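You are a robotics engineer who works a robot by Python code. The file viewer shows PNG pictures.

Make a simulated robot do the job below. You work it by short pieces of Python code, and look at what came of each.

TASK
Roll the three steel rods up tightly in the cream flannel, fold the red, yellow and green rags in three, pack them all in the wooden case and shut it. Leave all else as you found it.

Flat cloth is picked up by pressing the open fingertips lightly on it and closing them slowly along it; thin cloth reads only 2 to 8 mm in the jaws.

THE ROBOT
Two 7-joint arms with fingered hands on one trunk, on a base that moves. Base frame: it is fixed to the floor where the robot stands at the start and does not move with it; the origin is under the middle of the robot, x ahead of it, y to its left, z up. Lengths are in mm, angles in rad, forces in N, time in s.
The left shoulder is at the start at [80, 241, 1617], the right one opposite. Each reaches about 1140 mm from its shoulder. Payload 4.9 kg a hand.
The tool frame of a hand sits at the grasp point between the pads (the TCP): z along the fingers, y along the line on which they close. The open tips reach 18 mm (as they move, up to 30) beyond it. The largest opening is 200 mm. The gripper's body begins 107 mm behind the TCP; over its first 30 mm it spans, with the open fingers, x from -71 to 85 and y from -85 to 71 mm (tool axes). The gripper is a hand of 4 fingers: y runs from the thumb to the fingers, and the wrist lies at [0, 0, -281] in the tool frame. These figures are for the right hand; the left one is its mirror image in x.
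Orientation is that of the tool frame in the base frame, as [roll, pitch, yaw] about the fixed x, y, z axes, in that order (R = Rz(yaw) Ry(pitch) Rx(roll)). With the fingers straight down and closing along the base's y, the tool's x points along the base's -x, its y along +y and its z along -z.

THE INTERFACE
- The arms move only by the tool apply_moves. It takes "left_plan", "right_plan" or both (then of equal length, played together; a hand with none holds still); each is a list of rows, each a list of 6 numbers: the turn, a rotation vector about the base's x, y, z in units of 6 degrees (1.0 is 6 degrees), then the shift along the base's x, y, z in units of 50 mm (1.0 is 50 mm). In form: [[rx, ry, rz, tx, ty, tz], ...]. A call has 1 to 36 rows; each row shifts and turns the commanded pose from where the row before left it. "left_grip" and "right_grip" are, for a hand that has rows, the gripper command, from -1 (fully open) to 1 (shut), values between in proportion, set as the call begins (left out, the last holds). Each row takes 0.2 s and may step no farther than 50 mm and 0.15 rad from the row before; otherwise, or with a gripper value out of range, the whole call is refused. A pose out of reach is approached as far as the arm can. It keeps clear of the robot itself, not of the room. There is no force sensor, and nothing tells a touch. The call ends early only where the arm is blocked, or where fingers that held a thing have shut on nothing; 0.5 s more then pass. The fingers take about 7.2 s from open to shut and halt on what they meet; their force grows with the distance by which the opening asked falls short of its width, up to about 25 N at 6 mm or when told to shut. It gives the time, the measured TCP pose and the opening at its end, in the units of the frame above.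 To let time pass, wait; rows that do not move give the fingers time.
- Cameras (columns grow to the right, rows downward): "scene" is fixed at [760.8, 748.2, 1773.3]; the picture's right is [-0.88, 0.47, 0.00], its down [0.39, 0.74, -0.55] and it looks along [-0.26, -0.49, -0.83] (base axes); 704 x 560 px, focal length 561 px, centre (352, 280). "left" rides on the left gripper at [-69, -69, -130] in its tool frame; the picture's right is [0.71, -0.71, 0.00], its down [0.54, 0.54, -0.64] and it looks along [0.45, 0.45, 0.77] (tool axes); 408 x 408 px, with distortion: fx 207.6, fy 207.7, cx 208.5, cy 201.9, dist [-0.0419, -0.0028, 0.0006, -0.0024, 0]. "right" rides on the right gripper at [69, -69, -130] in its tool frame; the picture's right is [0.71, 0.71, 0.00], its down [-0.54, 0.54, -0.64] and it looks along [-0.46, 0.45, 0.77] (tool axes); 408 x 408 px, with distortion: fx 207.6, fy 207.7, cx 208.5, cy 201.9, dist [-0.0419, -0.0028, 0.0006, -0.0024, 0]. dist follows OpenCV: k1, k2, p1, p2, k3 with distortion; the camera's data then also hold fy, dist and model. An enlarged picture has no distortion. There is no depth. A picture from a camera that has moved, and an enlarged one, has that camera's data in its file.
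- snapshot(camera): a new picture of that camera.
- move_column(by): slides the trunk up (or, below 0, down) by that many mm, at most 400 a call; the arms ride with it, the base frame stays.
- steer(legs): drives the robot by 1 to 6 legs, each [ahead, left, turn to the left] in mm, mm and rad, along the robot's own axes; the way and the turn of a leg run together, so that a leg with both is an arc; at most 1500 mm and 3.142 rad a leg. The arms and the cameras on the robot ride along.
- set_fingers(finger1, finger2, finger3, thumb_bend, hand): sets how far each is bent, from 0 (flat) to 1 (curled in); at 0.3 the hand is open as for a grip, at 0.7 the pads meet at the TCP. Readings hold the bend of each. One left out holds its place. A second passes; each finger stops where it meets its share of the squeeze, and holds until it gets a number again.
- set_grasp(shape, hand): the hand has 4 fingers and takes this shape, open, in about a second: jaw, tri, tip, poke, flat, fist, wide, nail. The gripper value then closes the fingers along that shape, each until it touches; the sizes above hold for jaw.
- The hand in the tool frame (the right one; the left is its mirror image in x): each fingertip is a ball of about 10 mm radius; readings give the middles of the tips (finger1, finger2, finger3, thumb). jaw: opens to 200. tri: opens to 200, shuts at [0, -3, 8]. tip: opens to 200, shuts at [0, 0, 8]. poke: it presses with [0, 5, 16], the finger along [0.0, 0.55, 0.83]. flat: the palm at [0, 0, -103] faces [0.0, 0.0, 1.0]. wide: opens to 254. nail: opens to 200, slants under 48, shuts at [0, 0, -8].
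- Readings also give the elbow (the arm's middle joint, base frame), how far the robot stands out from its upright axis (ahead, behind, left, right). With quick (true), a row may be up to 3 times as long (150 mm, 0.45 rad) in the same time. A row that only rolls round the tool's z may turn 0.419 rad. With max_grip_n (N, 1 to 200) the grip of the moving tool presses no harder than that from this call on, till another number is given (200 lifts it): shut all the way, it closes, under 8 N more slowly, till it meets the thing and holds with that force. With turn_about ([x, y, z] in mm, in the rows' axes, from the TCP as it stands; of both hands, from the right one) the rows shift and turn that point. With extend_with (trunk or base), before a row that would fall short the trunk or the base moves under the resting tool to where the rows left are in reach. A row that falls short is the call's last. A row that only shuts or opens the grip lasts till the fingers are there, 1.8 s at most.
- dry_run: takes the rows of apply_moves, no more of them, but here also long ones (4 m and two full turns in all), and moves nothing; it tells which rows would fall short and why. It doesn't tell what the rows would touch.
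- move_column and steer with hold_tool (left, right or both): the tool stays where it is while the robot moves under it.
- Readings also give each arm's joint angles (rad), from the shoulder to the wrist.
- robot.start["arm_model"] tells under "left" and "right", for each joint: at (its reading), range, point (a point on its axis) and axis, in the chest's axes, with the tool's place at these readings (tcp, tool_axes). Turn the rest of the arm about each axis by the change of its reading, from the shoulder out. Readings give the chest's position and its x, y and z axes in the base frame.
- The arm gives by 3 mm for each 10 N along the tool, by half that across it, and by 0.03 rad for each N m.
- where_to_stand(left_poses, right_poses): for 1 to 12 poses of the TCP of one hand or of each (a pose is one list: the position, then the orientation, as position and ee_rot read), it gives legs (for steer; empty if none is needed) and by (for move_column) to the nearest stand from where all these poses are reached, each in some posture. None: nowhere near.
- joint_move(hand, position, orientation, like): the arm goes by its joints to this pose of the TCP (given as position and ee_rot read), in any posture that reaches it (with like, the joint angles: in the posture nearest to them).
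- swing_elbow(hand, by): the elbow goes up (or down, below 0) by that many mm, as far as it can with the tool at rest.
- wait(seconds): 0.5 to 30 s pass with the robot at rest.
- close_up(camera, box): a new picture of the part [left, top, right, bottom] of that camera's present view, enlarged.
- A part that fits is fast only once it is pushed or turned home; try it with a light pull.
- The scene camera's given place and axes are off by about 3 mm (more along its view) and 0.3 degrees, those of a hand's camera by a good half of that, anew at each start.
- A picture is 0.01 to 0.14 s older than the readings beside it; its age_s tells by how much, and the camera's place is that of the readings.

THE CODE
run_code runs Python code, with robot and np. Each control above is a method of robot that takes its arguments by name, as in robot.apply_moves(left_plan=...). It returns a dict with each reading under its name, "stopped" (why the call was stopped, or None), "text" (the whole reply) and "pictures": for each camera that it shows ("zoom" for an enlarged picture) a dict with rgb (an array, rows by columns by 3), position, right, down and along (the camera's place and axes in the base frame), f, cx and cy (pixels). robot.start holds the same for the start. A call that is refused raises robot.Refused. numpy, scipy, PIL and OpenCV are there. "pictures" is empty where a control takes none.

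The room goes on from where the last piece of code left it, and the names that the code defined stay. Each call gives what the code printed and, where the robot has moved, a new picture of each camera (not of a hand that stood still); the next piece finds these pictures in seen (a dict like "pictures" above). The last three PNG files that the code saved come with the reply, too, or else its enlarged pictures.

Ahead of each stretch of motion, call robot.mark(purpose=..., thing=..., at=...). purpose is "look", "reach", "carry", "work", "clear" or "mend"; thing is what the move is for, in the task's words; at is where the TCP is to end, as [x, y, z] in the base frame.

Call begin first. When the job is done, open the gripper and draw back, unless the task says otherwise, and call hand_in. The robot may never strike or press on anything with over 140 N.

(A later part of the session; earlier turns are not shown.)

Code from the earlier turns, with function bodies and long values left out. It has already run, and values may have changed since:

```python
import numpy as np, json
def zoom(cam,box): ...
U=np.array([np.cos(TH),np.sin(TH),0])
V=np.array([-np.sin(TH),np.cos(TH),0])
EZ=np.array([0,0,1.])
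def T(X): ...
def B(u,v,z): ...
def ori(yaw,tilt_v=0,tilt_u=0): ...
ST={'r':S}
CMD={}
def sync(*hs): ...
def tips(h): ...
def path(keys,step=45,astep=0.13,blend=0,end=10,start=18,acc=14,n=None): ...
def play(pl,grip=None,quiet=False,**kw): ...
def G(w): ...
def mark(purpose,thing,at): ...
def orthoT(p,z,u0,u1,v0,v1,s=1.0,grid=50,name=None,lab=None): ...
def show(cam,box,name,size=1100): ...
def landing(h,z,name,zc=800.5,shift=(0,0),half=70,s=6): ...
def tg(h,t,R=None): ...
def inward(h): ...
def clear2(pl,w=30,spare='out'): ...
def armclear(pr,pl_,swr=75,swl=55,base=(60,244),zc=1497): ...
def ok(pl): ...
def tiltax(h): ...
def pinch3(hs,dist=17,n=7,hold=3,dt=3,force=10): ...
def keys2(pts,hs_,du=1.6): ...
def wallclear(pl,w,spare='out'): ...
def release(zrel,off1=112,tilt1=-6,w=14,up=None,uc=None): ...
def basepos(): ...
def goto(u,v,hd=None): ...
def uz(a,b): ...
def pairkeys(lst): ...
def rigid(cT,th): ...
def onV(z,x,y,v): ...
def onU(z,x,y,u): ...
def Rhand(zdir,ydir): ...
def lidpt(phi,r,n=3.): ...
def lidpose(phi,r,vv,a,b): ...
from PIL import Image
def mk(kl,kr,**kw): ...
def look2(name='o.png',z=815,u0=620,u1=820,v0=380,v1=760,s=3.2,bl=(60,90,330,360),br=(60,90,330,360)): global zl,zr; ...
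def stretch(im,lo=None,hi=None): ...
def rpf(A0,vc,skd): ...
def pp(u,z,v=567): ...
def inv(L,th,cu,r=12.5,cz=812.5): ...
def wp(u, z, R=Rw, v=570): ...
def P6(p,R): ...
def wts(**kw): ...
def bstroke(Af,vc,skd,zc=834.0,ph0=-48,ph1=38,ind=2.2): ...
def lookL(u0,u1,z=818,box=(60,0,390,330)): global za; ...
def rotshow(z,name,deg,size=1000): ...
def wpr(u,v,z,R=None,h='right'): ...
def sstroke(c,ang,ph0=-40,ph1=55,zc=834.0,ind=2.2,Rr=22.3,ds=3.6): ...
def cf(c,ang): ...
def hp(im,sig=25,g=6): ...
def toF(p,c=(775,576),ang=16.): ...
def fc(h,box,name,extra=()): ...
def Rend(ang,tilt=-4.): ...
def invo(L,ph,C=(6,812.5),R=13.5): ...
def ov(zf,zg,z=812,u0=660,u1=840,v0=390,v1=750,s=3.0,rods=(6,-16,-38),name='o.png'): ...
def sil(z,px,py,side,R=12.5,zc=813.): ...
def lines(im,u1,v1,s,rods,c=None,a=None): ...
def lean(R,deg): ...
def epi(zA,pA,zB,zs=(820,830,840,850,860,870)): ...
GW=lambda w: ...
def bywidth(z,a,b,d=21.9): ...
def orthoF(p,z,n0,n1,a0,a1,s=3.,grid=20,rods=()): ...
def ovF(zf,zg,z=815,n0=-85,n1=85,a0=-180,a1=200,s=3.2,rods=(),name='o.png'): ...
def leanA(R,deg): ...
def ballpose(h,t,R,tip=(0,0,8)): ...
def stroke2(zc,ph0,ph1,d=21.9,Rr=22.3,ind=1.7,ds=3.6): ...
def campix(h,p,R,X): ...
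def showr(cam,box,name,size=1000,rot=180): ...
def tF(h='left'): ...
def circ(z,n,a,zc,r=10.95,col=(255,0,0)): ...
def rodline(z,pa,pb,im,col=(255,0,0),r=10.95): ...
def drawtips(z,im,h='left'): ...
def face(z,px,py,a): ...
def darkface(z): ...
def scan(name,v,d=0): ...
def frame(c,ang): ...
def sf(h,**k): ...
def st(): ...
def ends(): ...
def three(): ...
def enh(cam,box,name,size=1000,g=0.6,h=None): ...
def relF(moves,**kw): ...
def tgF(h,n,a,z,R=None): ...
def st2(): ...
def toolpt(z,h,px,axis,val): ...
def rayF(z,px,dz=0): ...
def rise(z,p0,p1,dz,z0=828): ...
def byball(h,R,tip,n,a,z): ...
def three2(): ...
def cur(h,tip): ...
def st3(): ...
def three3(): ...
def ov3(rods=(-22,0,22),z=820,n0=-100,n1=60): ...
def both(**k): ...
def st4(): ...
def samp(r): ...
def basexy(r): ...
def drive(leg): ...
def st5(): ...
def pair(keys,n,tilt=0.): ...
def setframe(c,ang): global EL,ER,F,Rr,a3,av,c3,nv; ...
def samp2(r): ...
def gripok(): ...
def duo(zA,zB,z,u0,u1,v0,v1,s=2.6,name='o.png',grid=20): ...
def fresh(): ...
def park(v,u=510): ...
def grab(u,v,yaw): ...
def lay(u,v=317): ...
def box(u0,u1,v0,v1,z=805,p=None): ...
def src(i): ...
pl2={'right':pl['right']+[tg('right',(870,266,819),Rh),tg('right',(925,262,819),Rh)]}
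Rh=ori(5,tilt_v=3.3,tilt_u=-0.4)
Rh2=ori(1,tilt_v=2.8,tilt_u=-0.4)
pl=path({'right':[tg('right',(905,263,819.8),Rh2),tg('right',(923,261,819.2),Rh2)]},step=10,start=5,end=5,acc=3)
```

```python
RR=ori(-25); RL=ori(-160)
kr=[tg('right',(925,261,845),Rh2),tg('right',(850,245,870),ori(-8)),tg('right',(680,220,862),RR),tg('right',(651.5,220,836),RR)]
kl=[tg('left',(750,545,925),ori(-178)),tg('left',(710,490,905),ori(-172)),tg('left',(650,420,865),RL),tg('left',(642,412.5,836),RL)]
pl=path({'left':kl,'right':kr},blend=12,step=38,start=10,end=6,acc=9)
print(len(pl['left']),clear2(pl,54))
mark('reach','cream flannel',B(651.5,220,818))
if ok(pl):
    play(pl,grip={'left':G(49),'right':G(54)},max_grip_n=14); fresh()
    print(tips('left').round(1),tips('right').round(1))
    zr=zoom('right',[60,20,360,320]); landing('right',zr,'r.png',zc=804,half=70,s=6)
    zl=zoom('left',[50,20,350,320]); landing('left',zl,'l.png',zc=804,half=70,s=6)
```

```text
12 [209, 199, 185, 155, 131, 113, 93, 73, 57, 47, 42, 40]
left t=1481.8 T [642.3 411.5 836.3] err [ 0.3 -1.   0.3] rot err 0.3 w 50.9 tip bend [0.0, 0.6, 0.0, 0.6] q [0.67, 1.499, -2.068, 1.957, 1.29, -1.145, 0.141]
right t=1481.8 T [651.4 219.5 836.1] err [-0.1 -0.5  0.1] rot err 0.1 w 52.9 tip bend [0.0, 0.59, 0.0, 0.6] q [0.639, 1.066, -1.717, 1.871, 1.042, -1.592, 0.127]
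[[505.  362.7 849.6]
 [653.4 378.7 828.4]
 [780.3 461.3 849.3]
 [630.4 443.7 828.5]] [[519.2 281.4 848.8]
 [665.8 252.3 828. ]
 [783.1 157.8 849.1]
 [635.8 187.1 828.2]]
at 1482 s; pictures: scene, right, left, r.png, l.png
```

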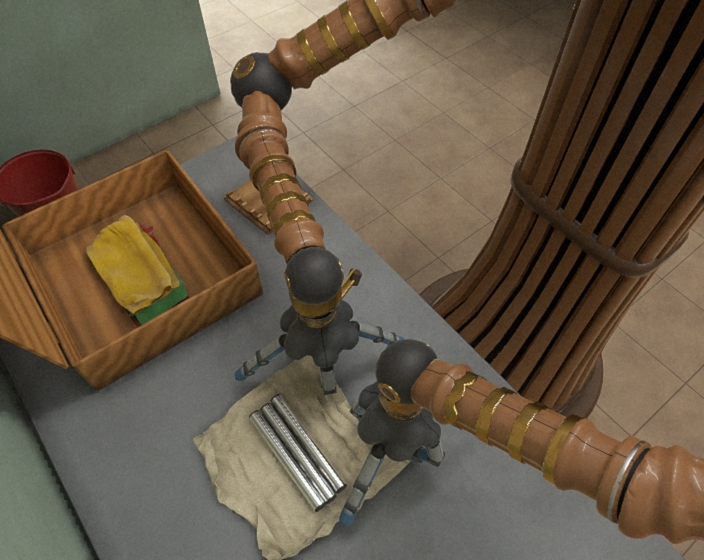

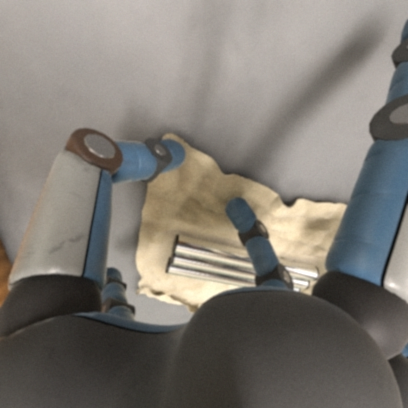

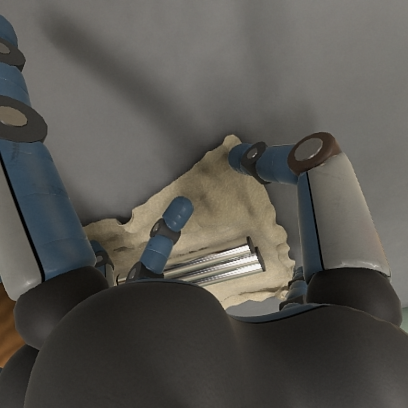

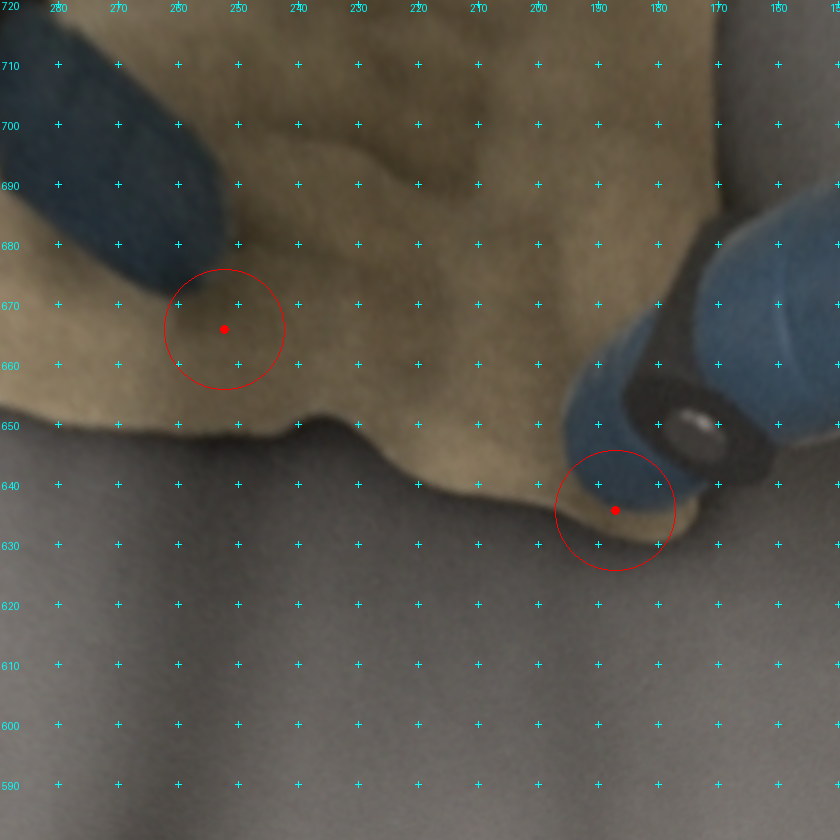

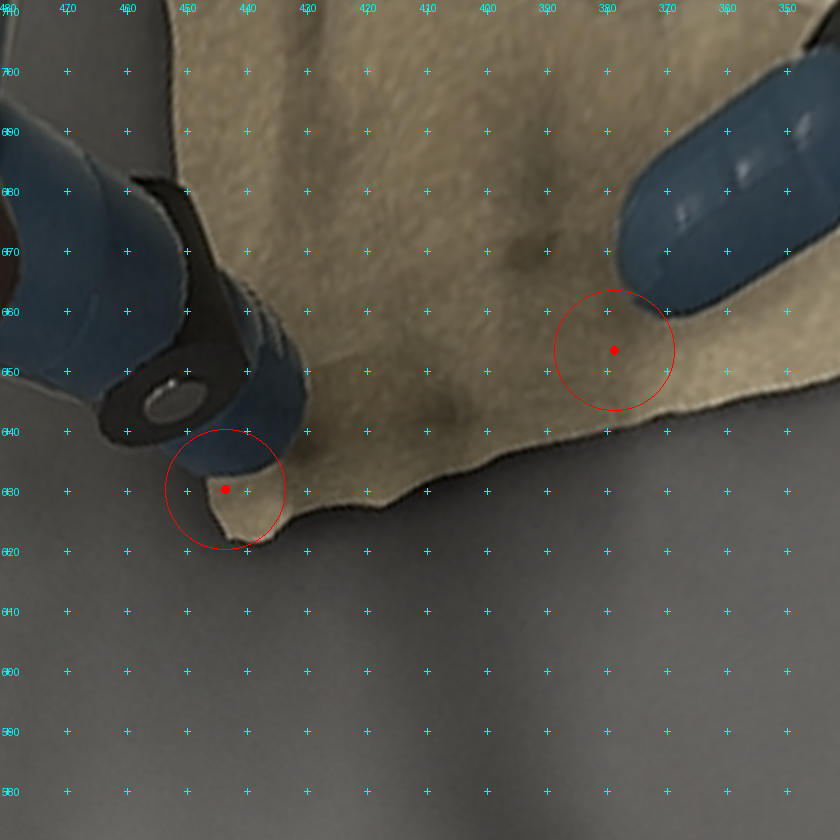

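```python
RR=ori(-23.5)
kl=[tg('left',(644.3,408.5,826),RL),tg('left',(644.3,408.5,818.4),RL)]
kr=[tg('right',(655.5,218,826),RR),tg('right',(655.5,218,818.2),RR)]
play(path({'left':kl,'right':kr},blend=2,step=12,start=8,end=3,acc=4),quiet=True)
print(np.round(tips('left')[[1,3]],1),np.round(tips('right')[[1,3]],1))
pL,RLc=CMD['left'];pR,RRc=CMD['right'];dL=inward('left');dR=inward('right')
rl=[(pL+dL*15*min(1,(i+1)/9.),RLc) for i in range(12)]
rr=[(pR+dR*17*min(1,(i+1)/9.5),RRc) for i in range(12)]
for z,o in ((3,0.5),(9,2),(17,4),(25,6)):
    rl.append((rl[11][0]+EZ*z+V*o,RLc)); rr.append((rr[11][0]+EZ*z-V*o,RRc))
pl={'left':rl,'right':rr}; print(clear2(pl,10,'out'))
mark('work','cream flannel',T(rr[-1][0])[0]*U+T(rr[-1][0])[1]*V+EZ*843)
r=play(pl,grip={'left':1.0,'right':1.0},max_grip_n=14)
print(tips('left').round(1),tips('right').round(1))
enh('left',[70,70,330,330],'l.png',size=850,g=0.85); enh('right',[90,70,350,330],'r.png',size=850,g=1.0)
```

```text
[[655.1 377.8 812.6]
 [633.3 438.6 811.5]] [[669.1 251.4 811.8]
 [641.3 185.  811.6]]
[54, 51, 48, 45, 42, 39, 35, 32, 29, 28, 28, 28, 29, 32, 36, 40]
t: 1486.6
left_position: [570.2, 505.8, 841.2]
left_ee_rot: [3.142, -0.002, 0.517]
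left_grip_width: 0.0
left_shape: tip
left_bend: [0.21, 0.7, 0.23, 0.7]
left_fingertips: [[-121.2, -0.5, 4.4], [0.3, 6.5, 9.7], [119.9, 0.0, 4.4], [0.1, -6.4, 9.4]]
left_joint angles: [0.644, 1.503, -2.058, 1.937, 1.307, -1.147, 0.143]
left_elbow: [391.0, 835.0, 1304.0]
right_position: [612.7, 338.9, 841.7]
right_ee_rot: [-3.14, 0.0, 2.902]
right_grip_width: 0.0
right_shape: tip
right_bend: [0.22, 0.68, 0.22, 0.7]
right_fingertips: [[121.2, -0.3, 3.2], [0.2, 12.1, 9.7], [-121.0, 0.1, 4.2], [0.1, -7.1, 10.1]]
right_joint angles: [0.606, 1.079, -1.698, 1.838, 1.059, -1.588, 0.101]
right_elbow: [515.0, -66.0, 1138.0]
left joints allow a turn about the tool's z of: [3.142, -3.316]
right joints allow a turn about the tool's z of: [3.316, -3.142]
trunk travel left (down, up): [-372.0, 468.0]
robot x, y, heading: [21.3, 285.2, 0.172]
stands out: [720.0, 300.0, 560.0, 500.0]
chest position: [27.9, 286.6, 1354.2]
chest axes: [[0.9851, 0.1717, -0.0046], [-0.1717, 0.9852, -0.0003], [0.0045, 0.0011, 1.0]]
stopped in row 16 (left hand): the held thing left the tool; the commanded pose is now the measured one
STOPPED stopped in row 16 (left hand): the held thing left the tool; the commanded pose is now the measured one
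left t=1486.6 T [648.8 400.  841.2] err [-0.3 -1.4 -1.9] rot err 0.3 w 0.0 tip bend [0.21, 0.7, 0.23, 0.7] q [0.644, 1.503, -2.058, 1.937, 1.307, -1.147, 0.143]
right t=1486.6 T [661.9 228.3 841.7] err [-0.5  0.2 -1.4] rot err 0.2 w 0.0 tip bend [0.22, 0.68, 0.22, 0.7] q [0.606, 1.079, -1.698, 1.838, 1.059, -1.588, 0.101]
[[534.6 359.6 836.6]
 [651.3 394.  831.5]
 [761.7 440.4 837. ]
 [646.8 406.1 831.8]] [[550.8 276.6 838.5]
 [666.6 239.4 832. ]
 [772.8 179.8 837.5]
 [659.  221.8 831.6]]
at 1487 s; pictures: scene, right, left, l.png, r.png
```

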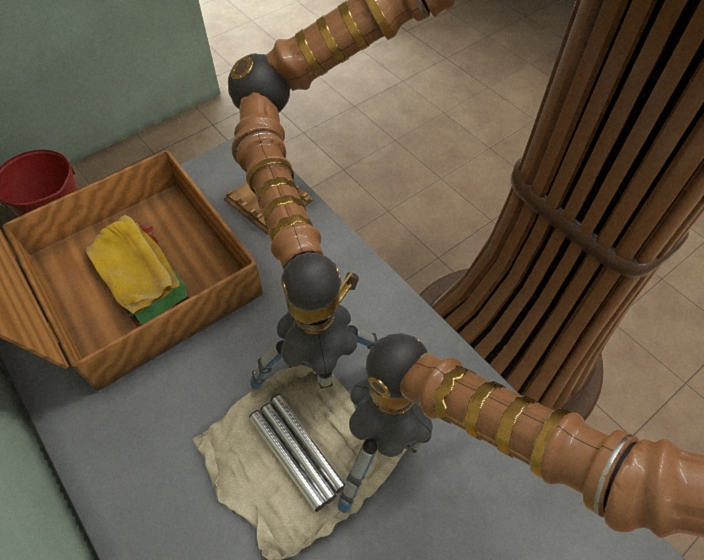

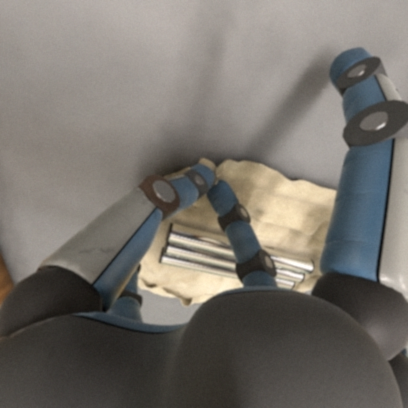

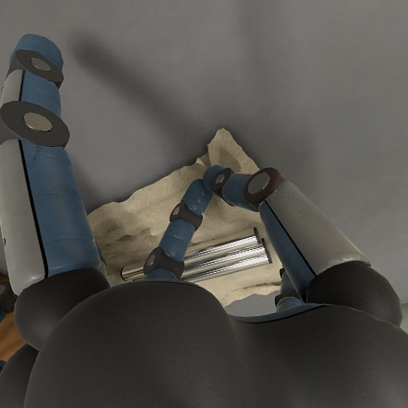

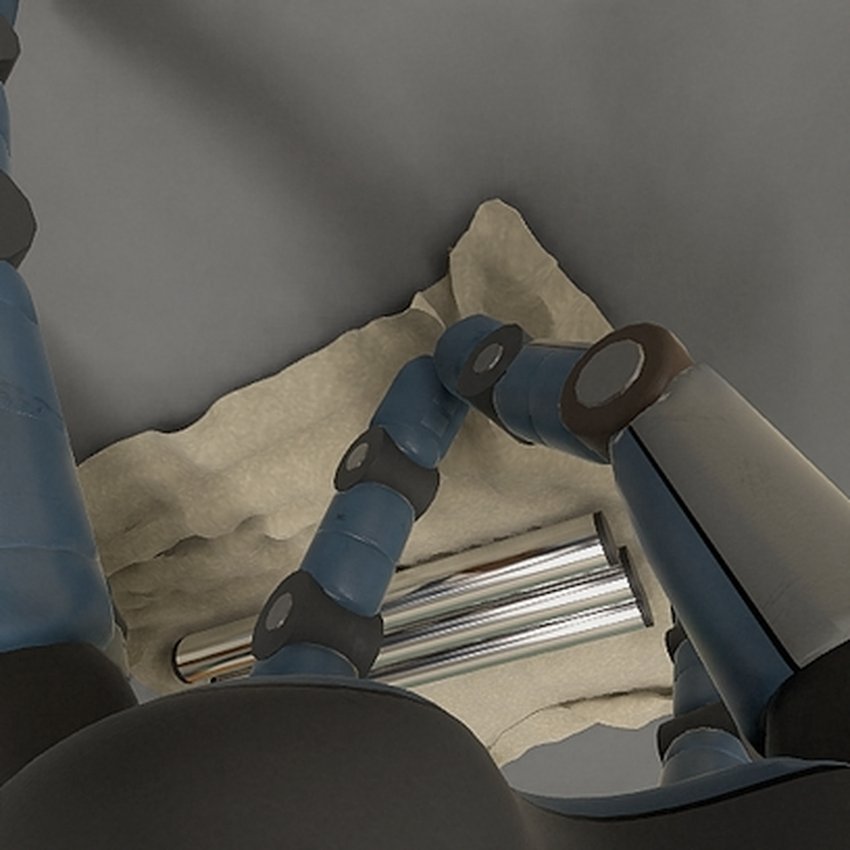

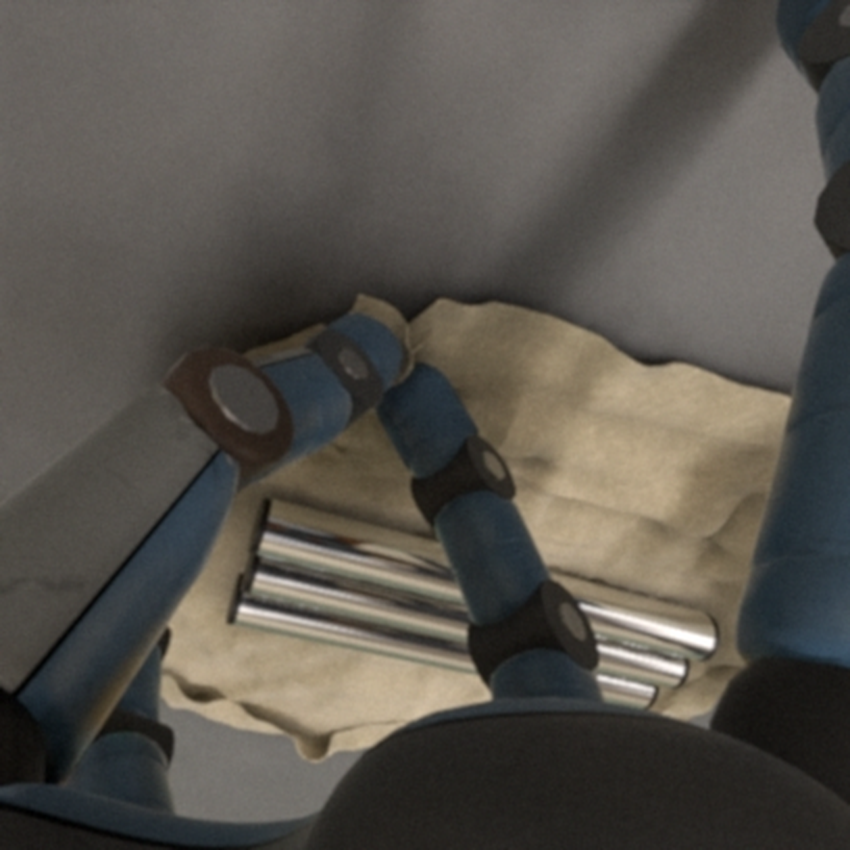

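```python
sync('left','right'); fresh()
zl=zoom('left',[140,90,290,240]); Image.fromarray(zl['rgb']).resize((900,900),Image.LANCZOS).point(lambda x:min(255,int(x*1.5))).save('l0.png')
im=orthoT(zl,805,600,700,350,470,s=8,grid=10); im.point(lambda x:min(255,int(x*1.5))).save('l.png')
zs=zoom('scene',[330,390,450,510]); Image.fromarray(zs['rgb']).resize((800,800),Image.LANCZOS).save('s.png')
```

```text
at 1487 s; pictures: l0.png, l.png, s.png
```

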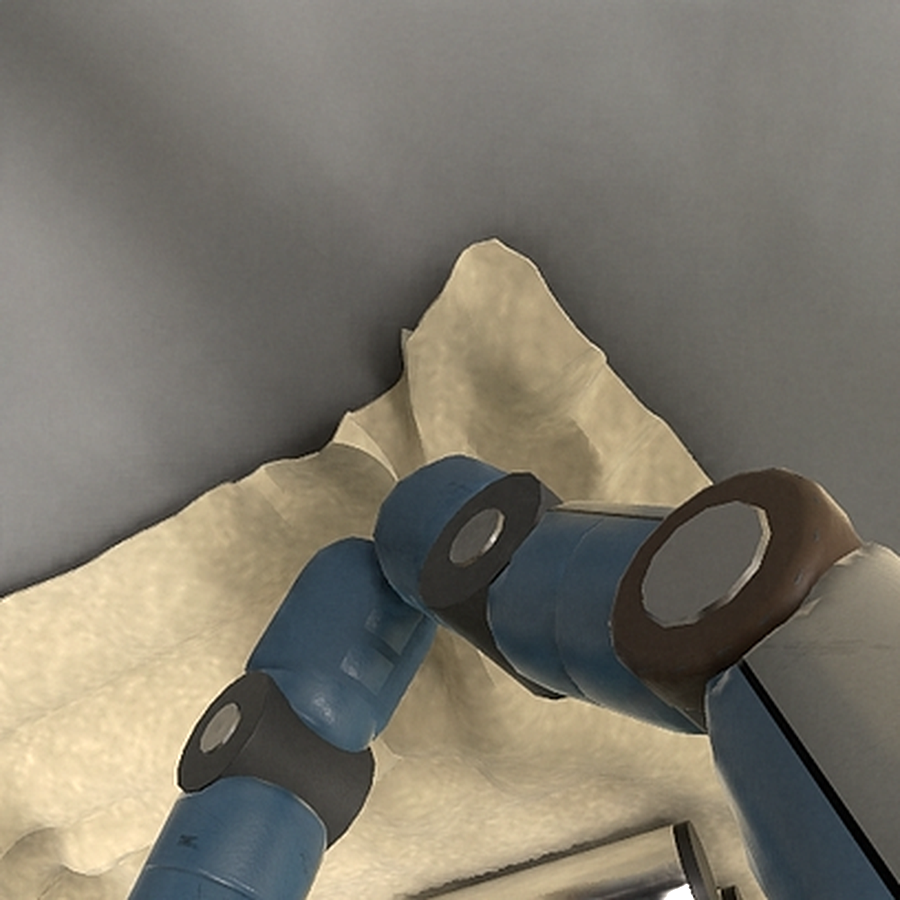

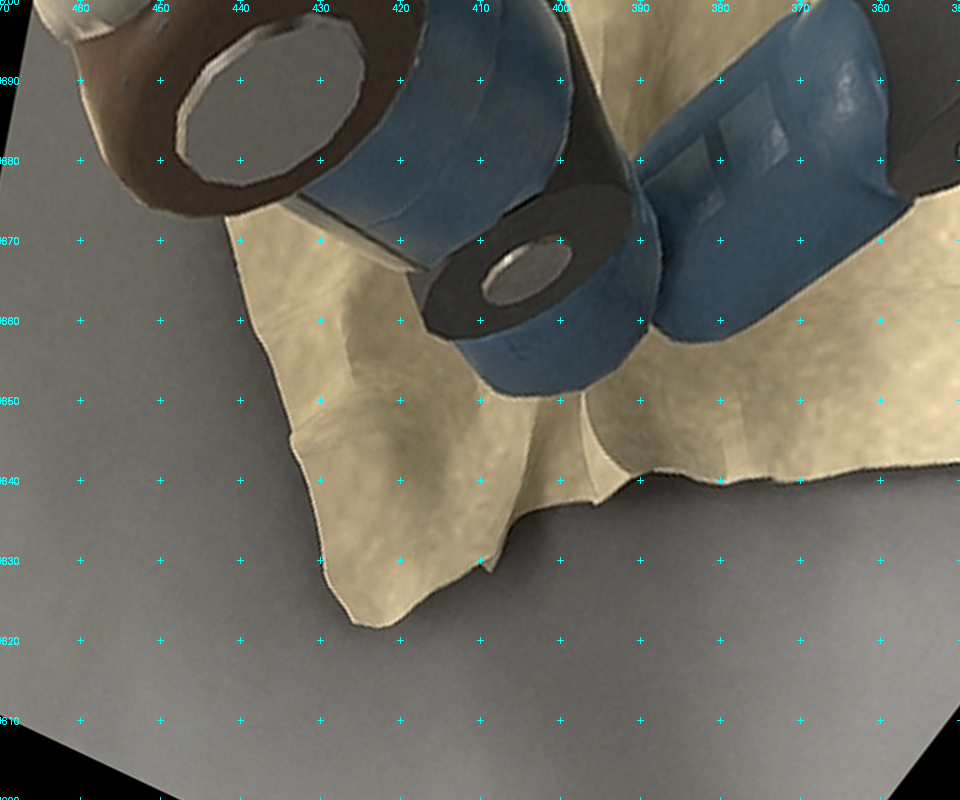

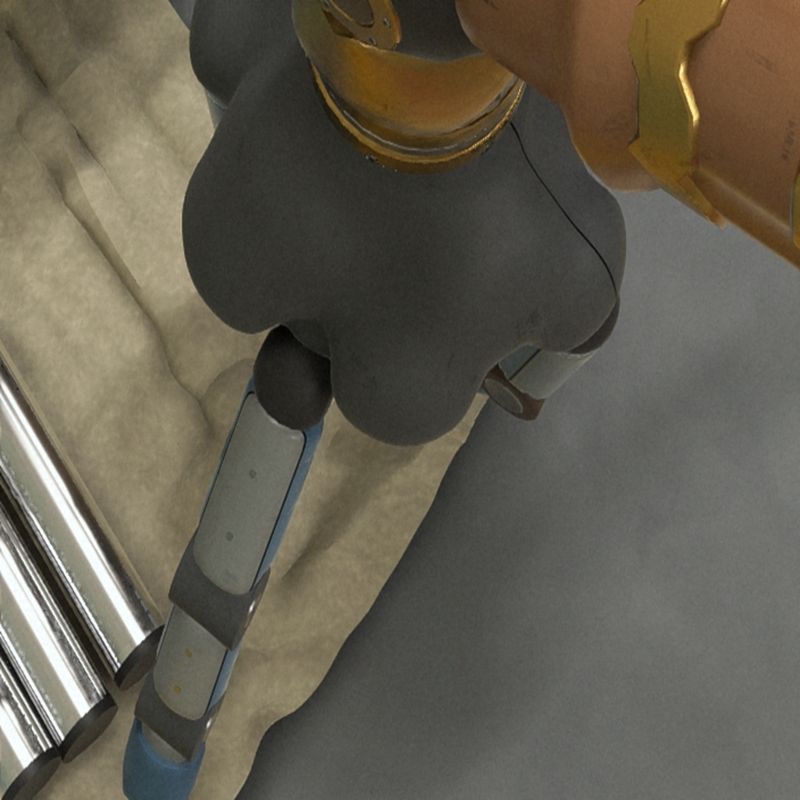

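```python
RL=ori(-157)
mark('mend','cream flannel',B(649.5,395.5,817.5))
pl=path({'left':[tg('left',(649.5,395.5,836),RL)]},n=8,start=1,acc=0,end=1); print(clear2(pl,44))
play(pl,grip={'left':G(44)},quiet=True)
play(path({'left':[tg('left',(649.5,395.5,817.3),RL)]},step=12,start=8,end=3,acc=4),quiet=True); print(np.round(tips('left'),1))
pL,RLc=CMD['left'];dL=inward('left')
rl=[(pL+dL*10*min(1,(i+1)/8.),RLc) for i in range(11)]
for z,o in ((3,0.5),(9,1.5),(17,3),(25,5)): rl.append((rl[10][0]+EZ*z+V*o,RLc))
mark('work','cream flannel',B(653,391,842))
r=play({'left':rl},grip={'left':1.0},max_grip_n=14)
print(tips('left').round(1),r['left_fingertips'],r['right_fingertips'])
enh('left',[70,70,330,330],'l.png',size=850,g=0.85)
```

```text
[26, 25, 25, 24, 24, 23, 23, 22]
[[515.8 339.6 833.7]
 [661.6 365.9 812.1]
 [784.2 452.4 832.4]
 [637.3 424.3 811.2]]
left t=1493.6 T [653.7 392.3 843. ] err [0.3 1.  0.7] rot err 0.4 w 0.0 tip bend [0.25, 0.7, 0.26, 0.7] q [0.635, 1.491, -2.042, 1.923, 1.311, -1.154, 0.19]
[[546.2 347.  838.1]
 [656.7 386.6 833.5]
 [760.3 437.4 836.7]
 [648.7 403.8 832.7]] [[-116.6, 0.1, 5.1], [0.6, 6.4, 9.5], [115.8, -0.3, 6.1], [-0.1, -12.6, 10.2]] [[115.1, 0.8, 6.1], [0.2, 12.1, 9.7], [-115.7, 0.2, 5.6], [0.1, -7.1, 10.1]]
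at 1494 s; pictures: scene, left, l.png
```

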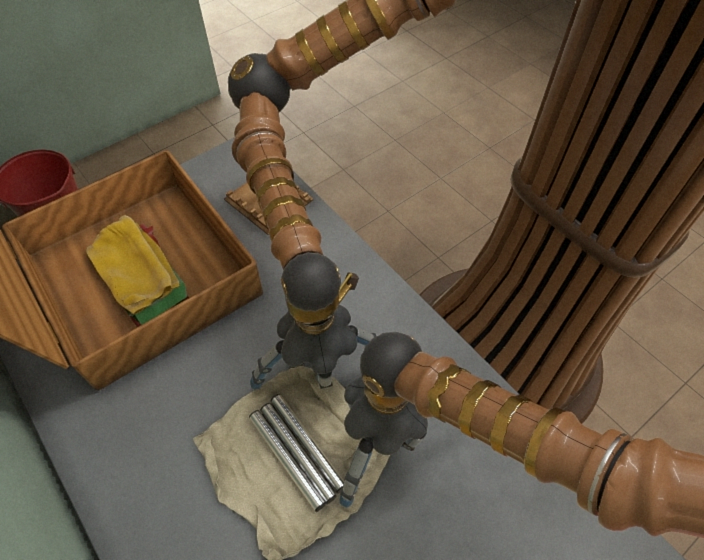

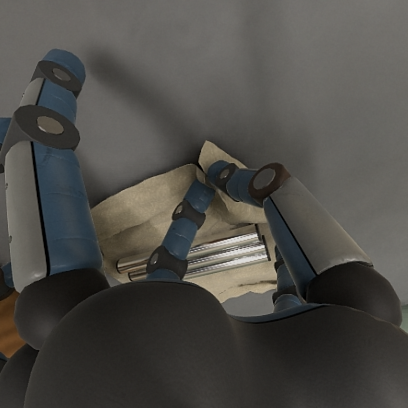

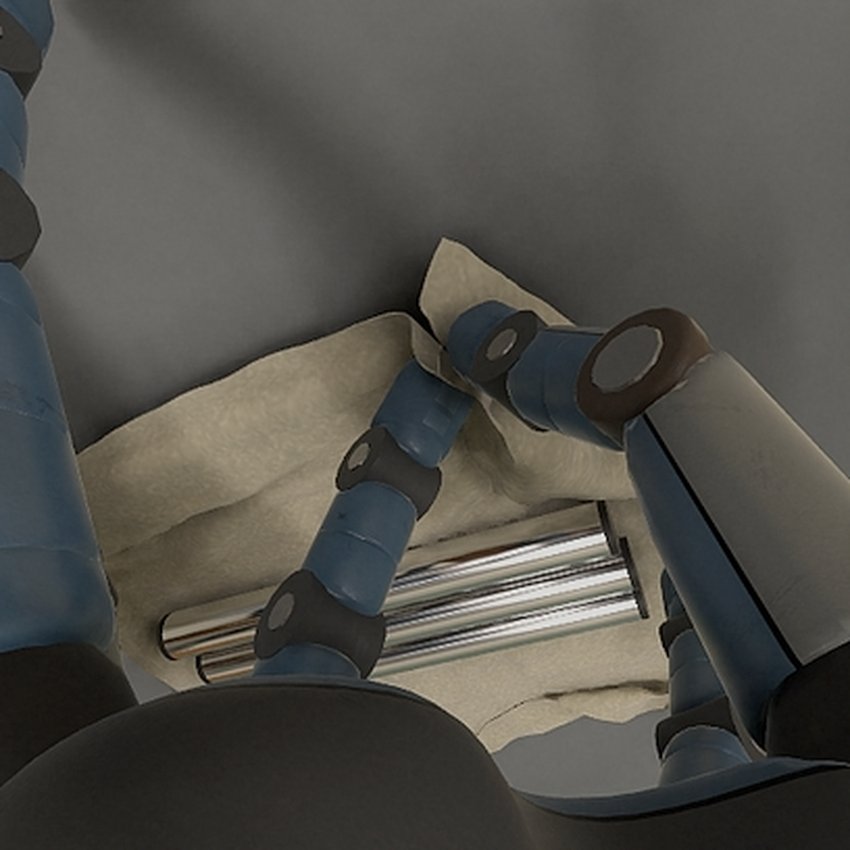

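```python
fresh()
def inv2(L,ph,uc=753.4,R=13.5,sg=1):
    p=np.radians(ph); f=L-R*p
    return uc-sg*(R*np.sin(p)+f*np.cos(p)), 812.5-R*np.cos(p)+f*np.sin(p)+10
kl=[];kr=[]
for ph in (35,55,75,95,112):
    u,z=inv2(106,ph); kl.append(tg('left',(u,393,z),ori(-159)))
    u,z=inv2(100,ph); kr.append(tg('right',(u,228.5,z),ori(-22)))
pl=path({'left':kl,'right':kr},blend=5,step=22,start=8,end=8,acc=6)
print(len(pl['left']),min(clear2(pl,4,'in')),[np.round(T(p)).tolist() for p,_ in kl])
mark('work','cream flannel',B(815,228,840))
if ok(pl):
    r=play(pl); print(r['left_fingertips'],r['right_fingertips'])
    enh('left',[50,70,340,360],'l.png',size=850,g=0.85); enh('right',[70,70,360,360],'r.png',size=850,g=1.0)
    show('scene',[190,330,430,560],'s.png',900)
```

```text
9 29 [[665.0, 392.0, 867.0], [689.0, 392.0, 890.0], [717.0, 392.0, 904.0], [747.0, 392.0, 906.0], [770.0, 392.0, 901.0]]
left t=1495.9 T [771.1 392.3 900.9] err [0.7 0.3 0.2] rot err 0.2 w 0.0 tip bend [0.26, 0.7, 0.26, 0.7] q [0.552, 1.543, -1.922, 1.639, 1.51, -1.22, -0.098]
right t=1495.9 T [768.7 229.1 895.8] err [0.2 0.6 0.2] rot err 0.3 w 0.0 tip bend [0.26, 0.68, 0.26, 0.7] q [0.482, 1.187, -1.553, 1.581, 1.178, -1.59, -0.091]
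[[-116.8, 0.2, 6.5], [0.6, 6.4, 9.5], [115.1, 0.0, 6.6], [-0.1, -12.6, 10.2]] [[115.1, 0.8, 6.1], [0.2, 12.1, 9.7], [-115.7, 0.2, 5.6], [0.1, -7.1, 10.1]]
at 1496 s; pictures: scene, right, left, l.png, r.png, s.png
```

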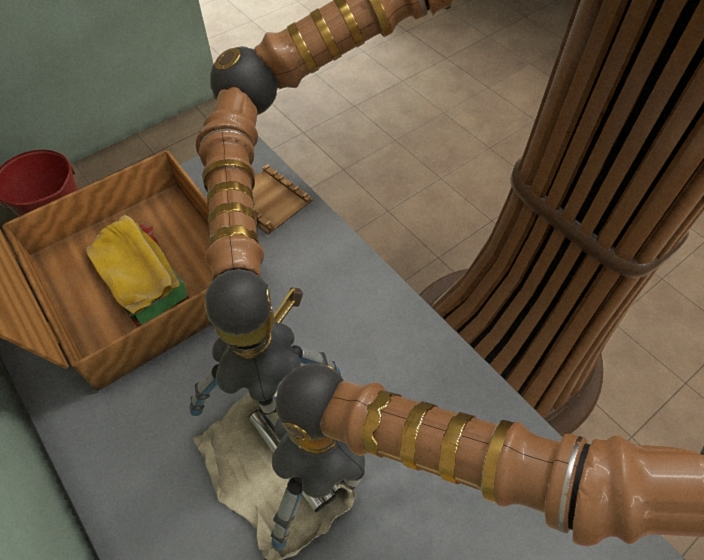

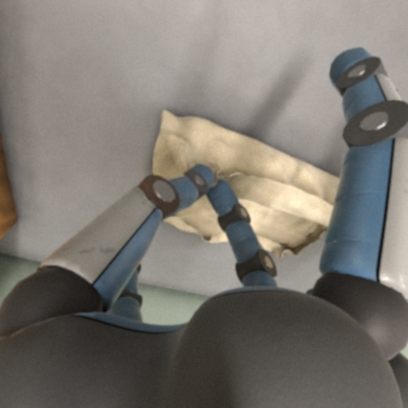

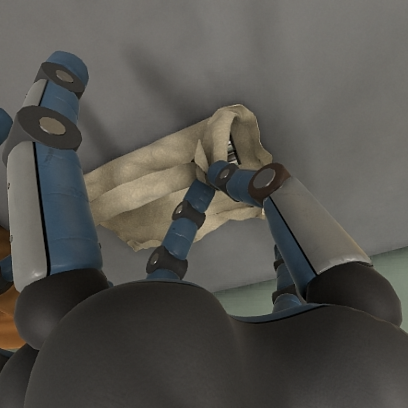

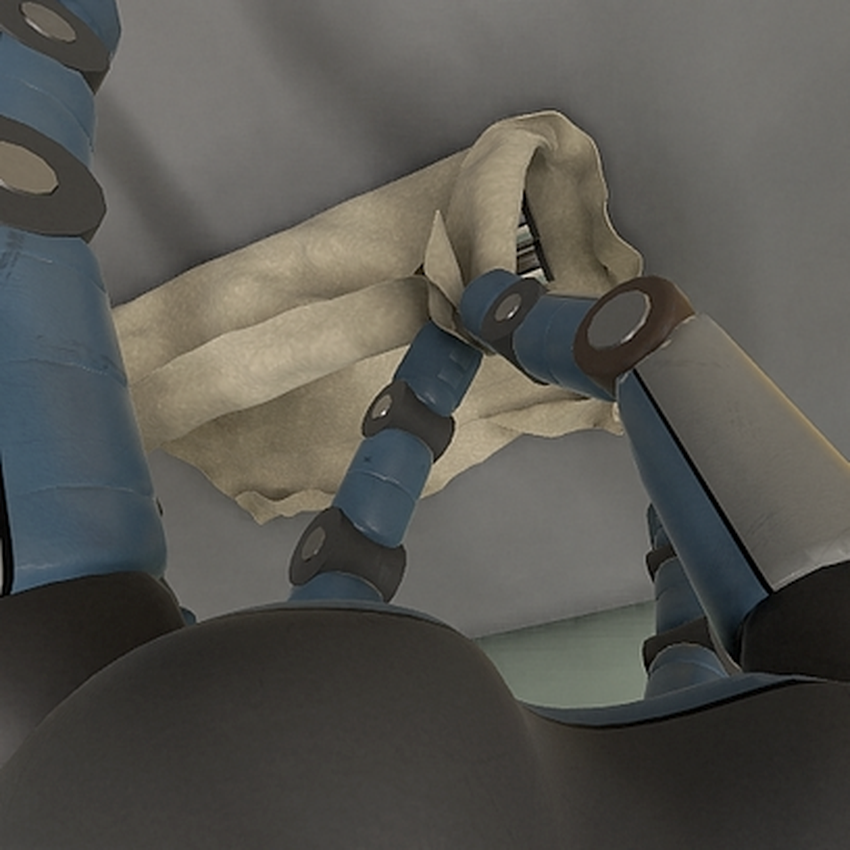

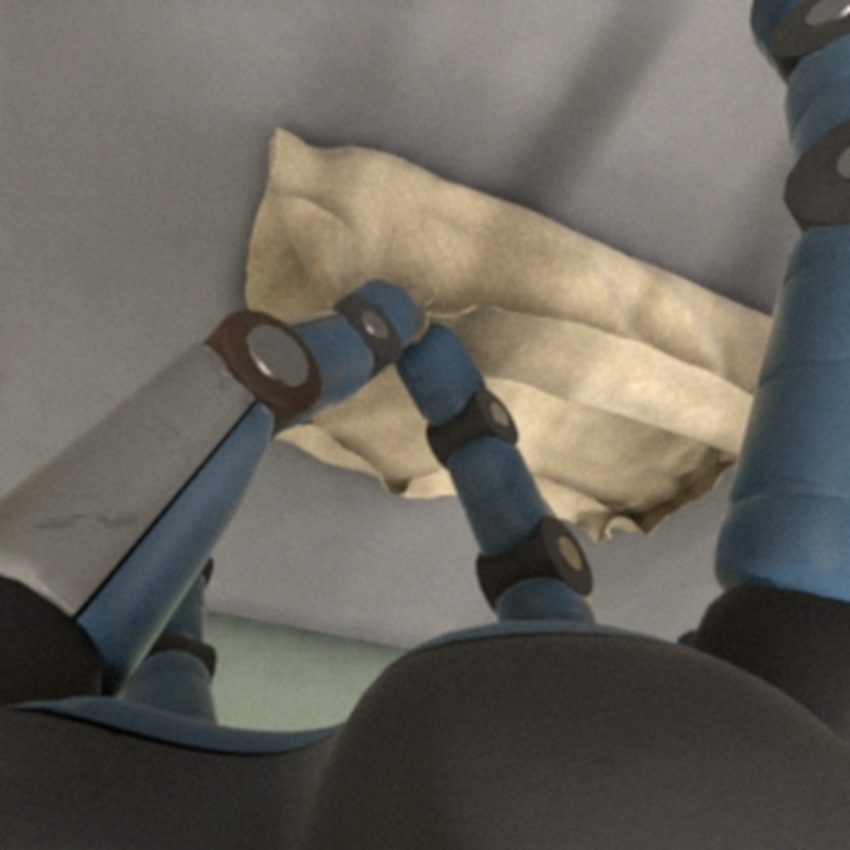

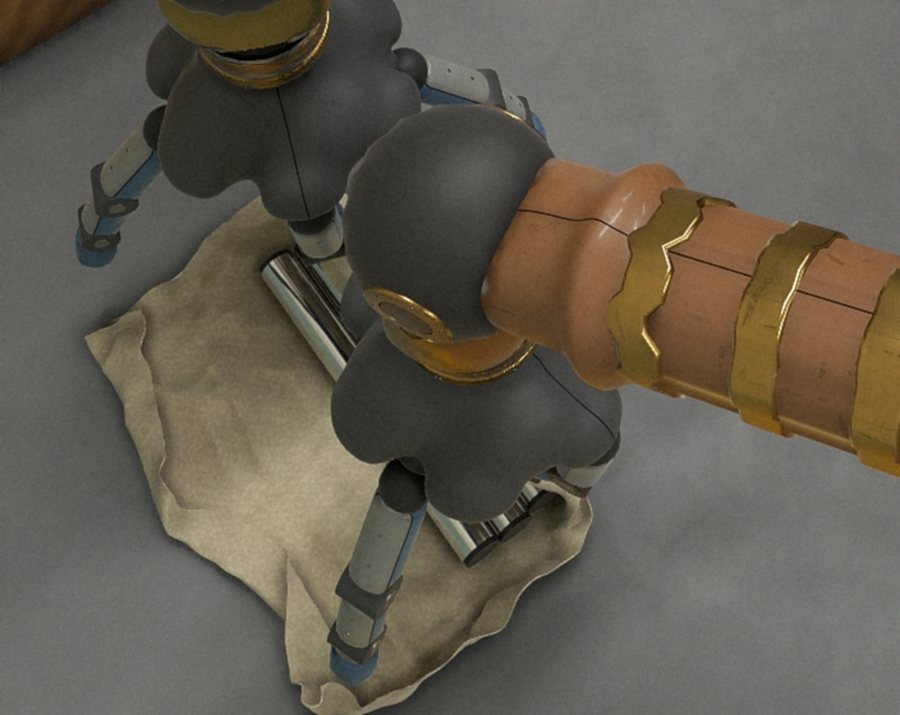

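```python
zl=zoom('left',[40,60,340,360]); zr=zoom('right',[70,60,370,360])
duo(zl,zr,812,660,860,150,480,s=3,name='o.png')
print(T(np.array(zl['position'])).round(0),T(np.array(zr['position'])).round(0))
zs=zoom('scene',[190,330,430,560]); orthoT(zs,812.5,680,950,150,490,s=2.8,grid=20,name='s.png')
```

```text
[ 682.  432. 1031.] [ 678.  191. 1027.]
at 1496 s; pictures: o.png, s.png
```

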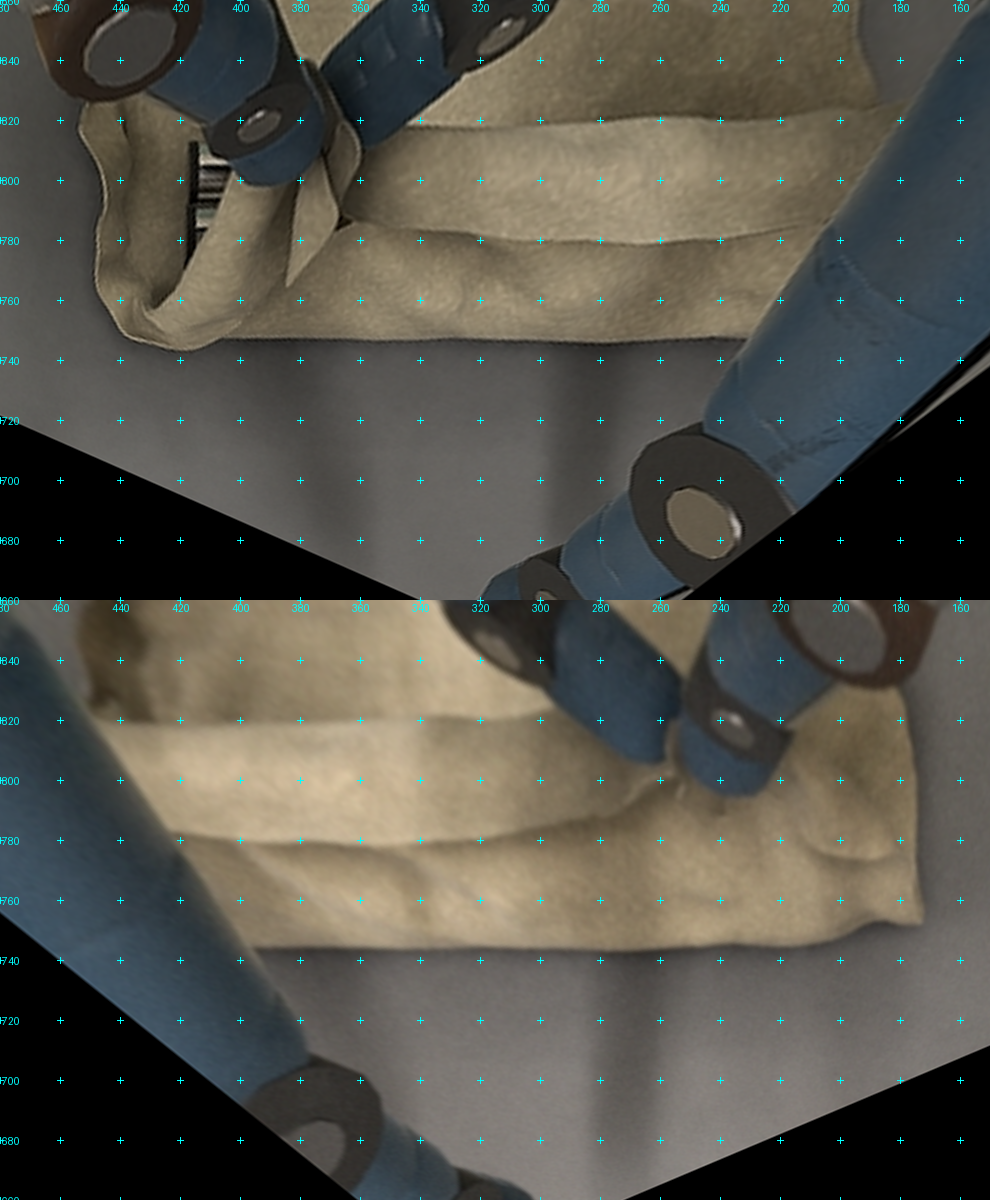

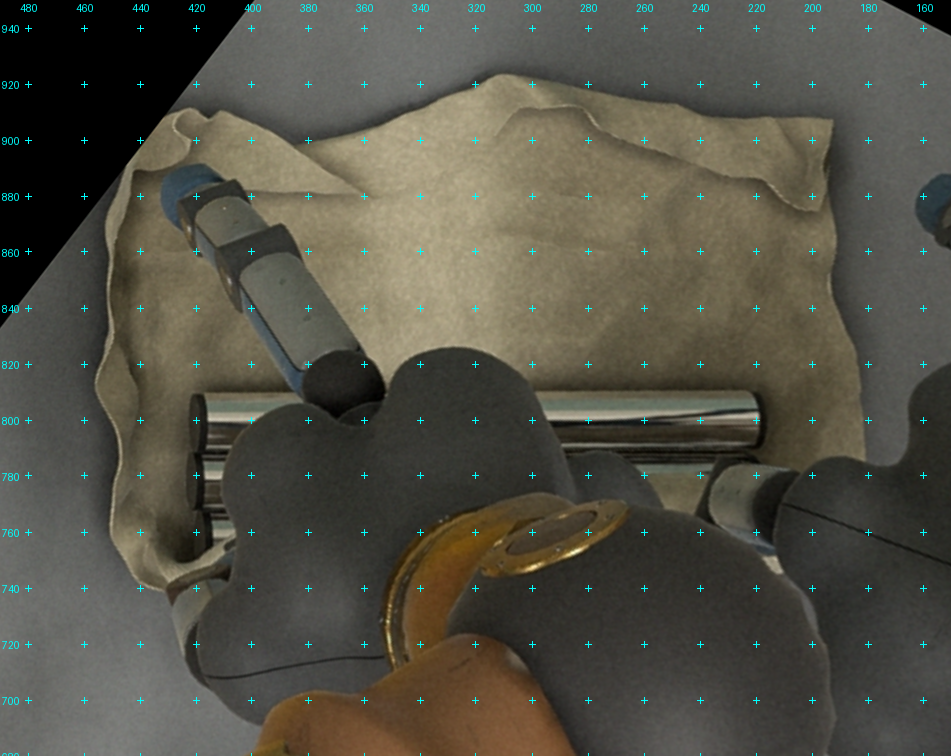

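```python
kl=[];kr=[]
for ph in (130,148,165):
    u,z=inv2(108,ph,uc=756); kl.append(tg('left',(u,393,z),ori(-160)))
    u,z=inv2(103,ph,uc=756); kr.append(tg('right',(u,228.5,z),ori(-20)))
kl.append(tg('left',(822,393,836),ori(-161))); kr.append(tg('right',(818,228.5,838.5),ori(-19)))
pl=path({'left':kl,'right':kr},blend=4,step=20,start=8,end=5,acc=5)
print(len(pl['left']),min(clear2(pl,4,'in')))
if ok(pl):
    r=play(pl); print(r['left_fingertips'],r['right_fingertips'])
    enh('left',[50,70,340,360],'l.png',size=850,g=0.85); enh('right',[70,70,360,360],'r.png',size=850,g=1.0)
    zl=zoom('left',[40,40,340,340]); zr=zoom('right',[70,40,370,340]); duo(zl,zr,818,700,860,150,480,s=3,name='o.png')
```

```text
8 28
left t=1497.9 T [822.6 392.3 836.5] err [0.9 0.4 1.2] rot err 0.2 w 0.0 tip bend [0.27, 0.7, 0.26, 0.7] q [0.463, 1.436, -1.941, 1.379, 1.499, -1.18, -0.281]
right t=1497.9 T [818.4 228.8 839. ] err [0.4 0.3 0.7] rot err 0.4 w 0.0 tip bend [0.26, 0.68, 0.26, 0.7] q [0.4, 1.159, -1.566, 1.342, 1.161, -1.477, -0.279]
[[-115.0, -0.1, 6.8], [0.6, 6.4, 9.5], [115.1, 0.0, 6.6], [-0.1, -12.6, 10.2]] [[115.1, 0.8, 6.1], [0.2, 12.1, 9.7], [-115.2, 0.1, 5.8], [0.1, -7.1, 10.1]]
at 1498 s; pictures: scene, right, left, l.png, r.png, o.png
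```

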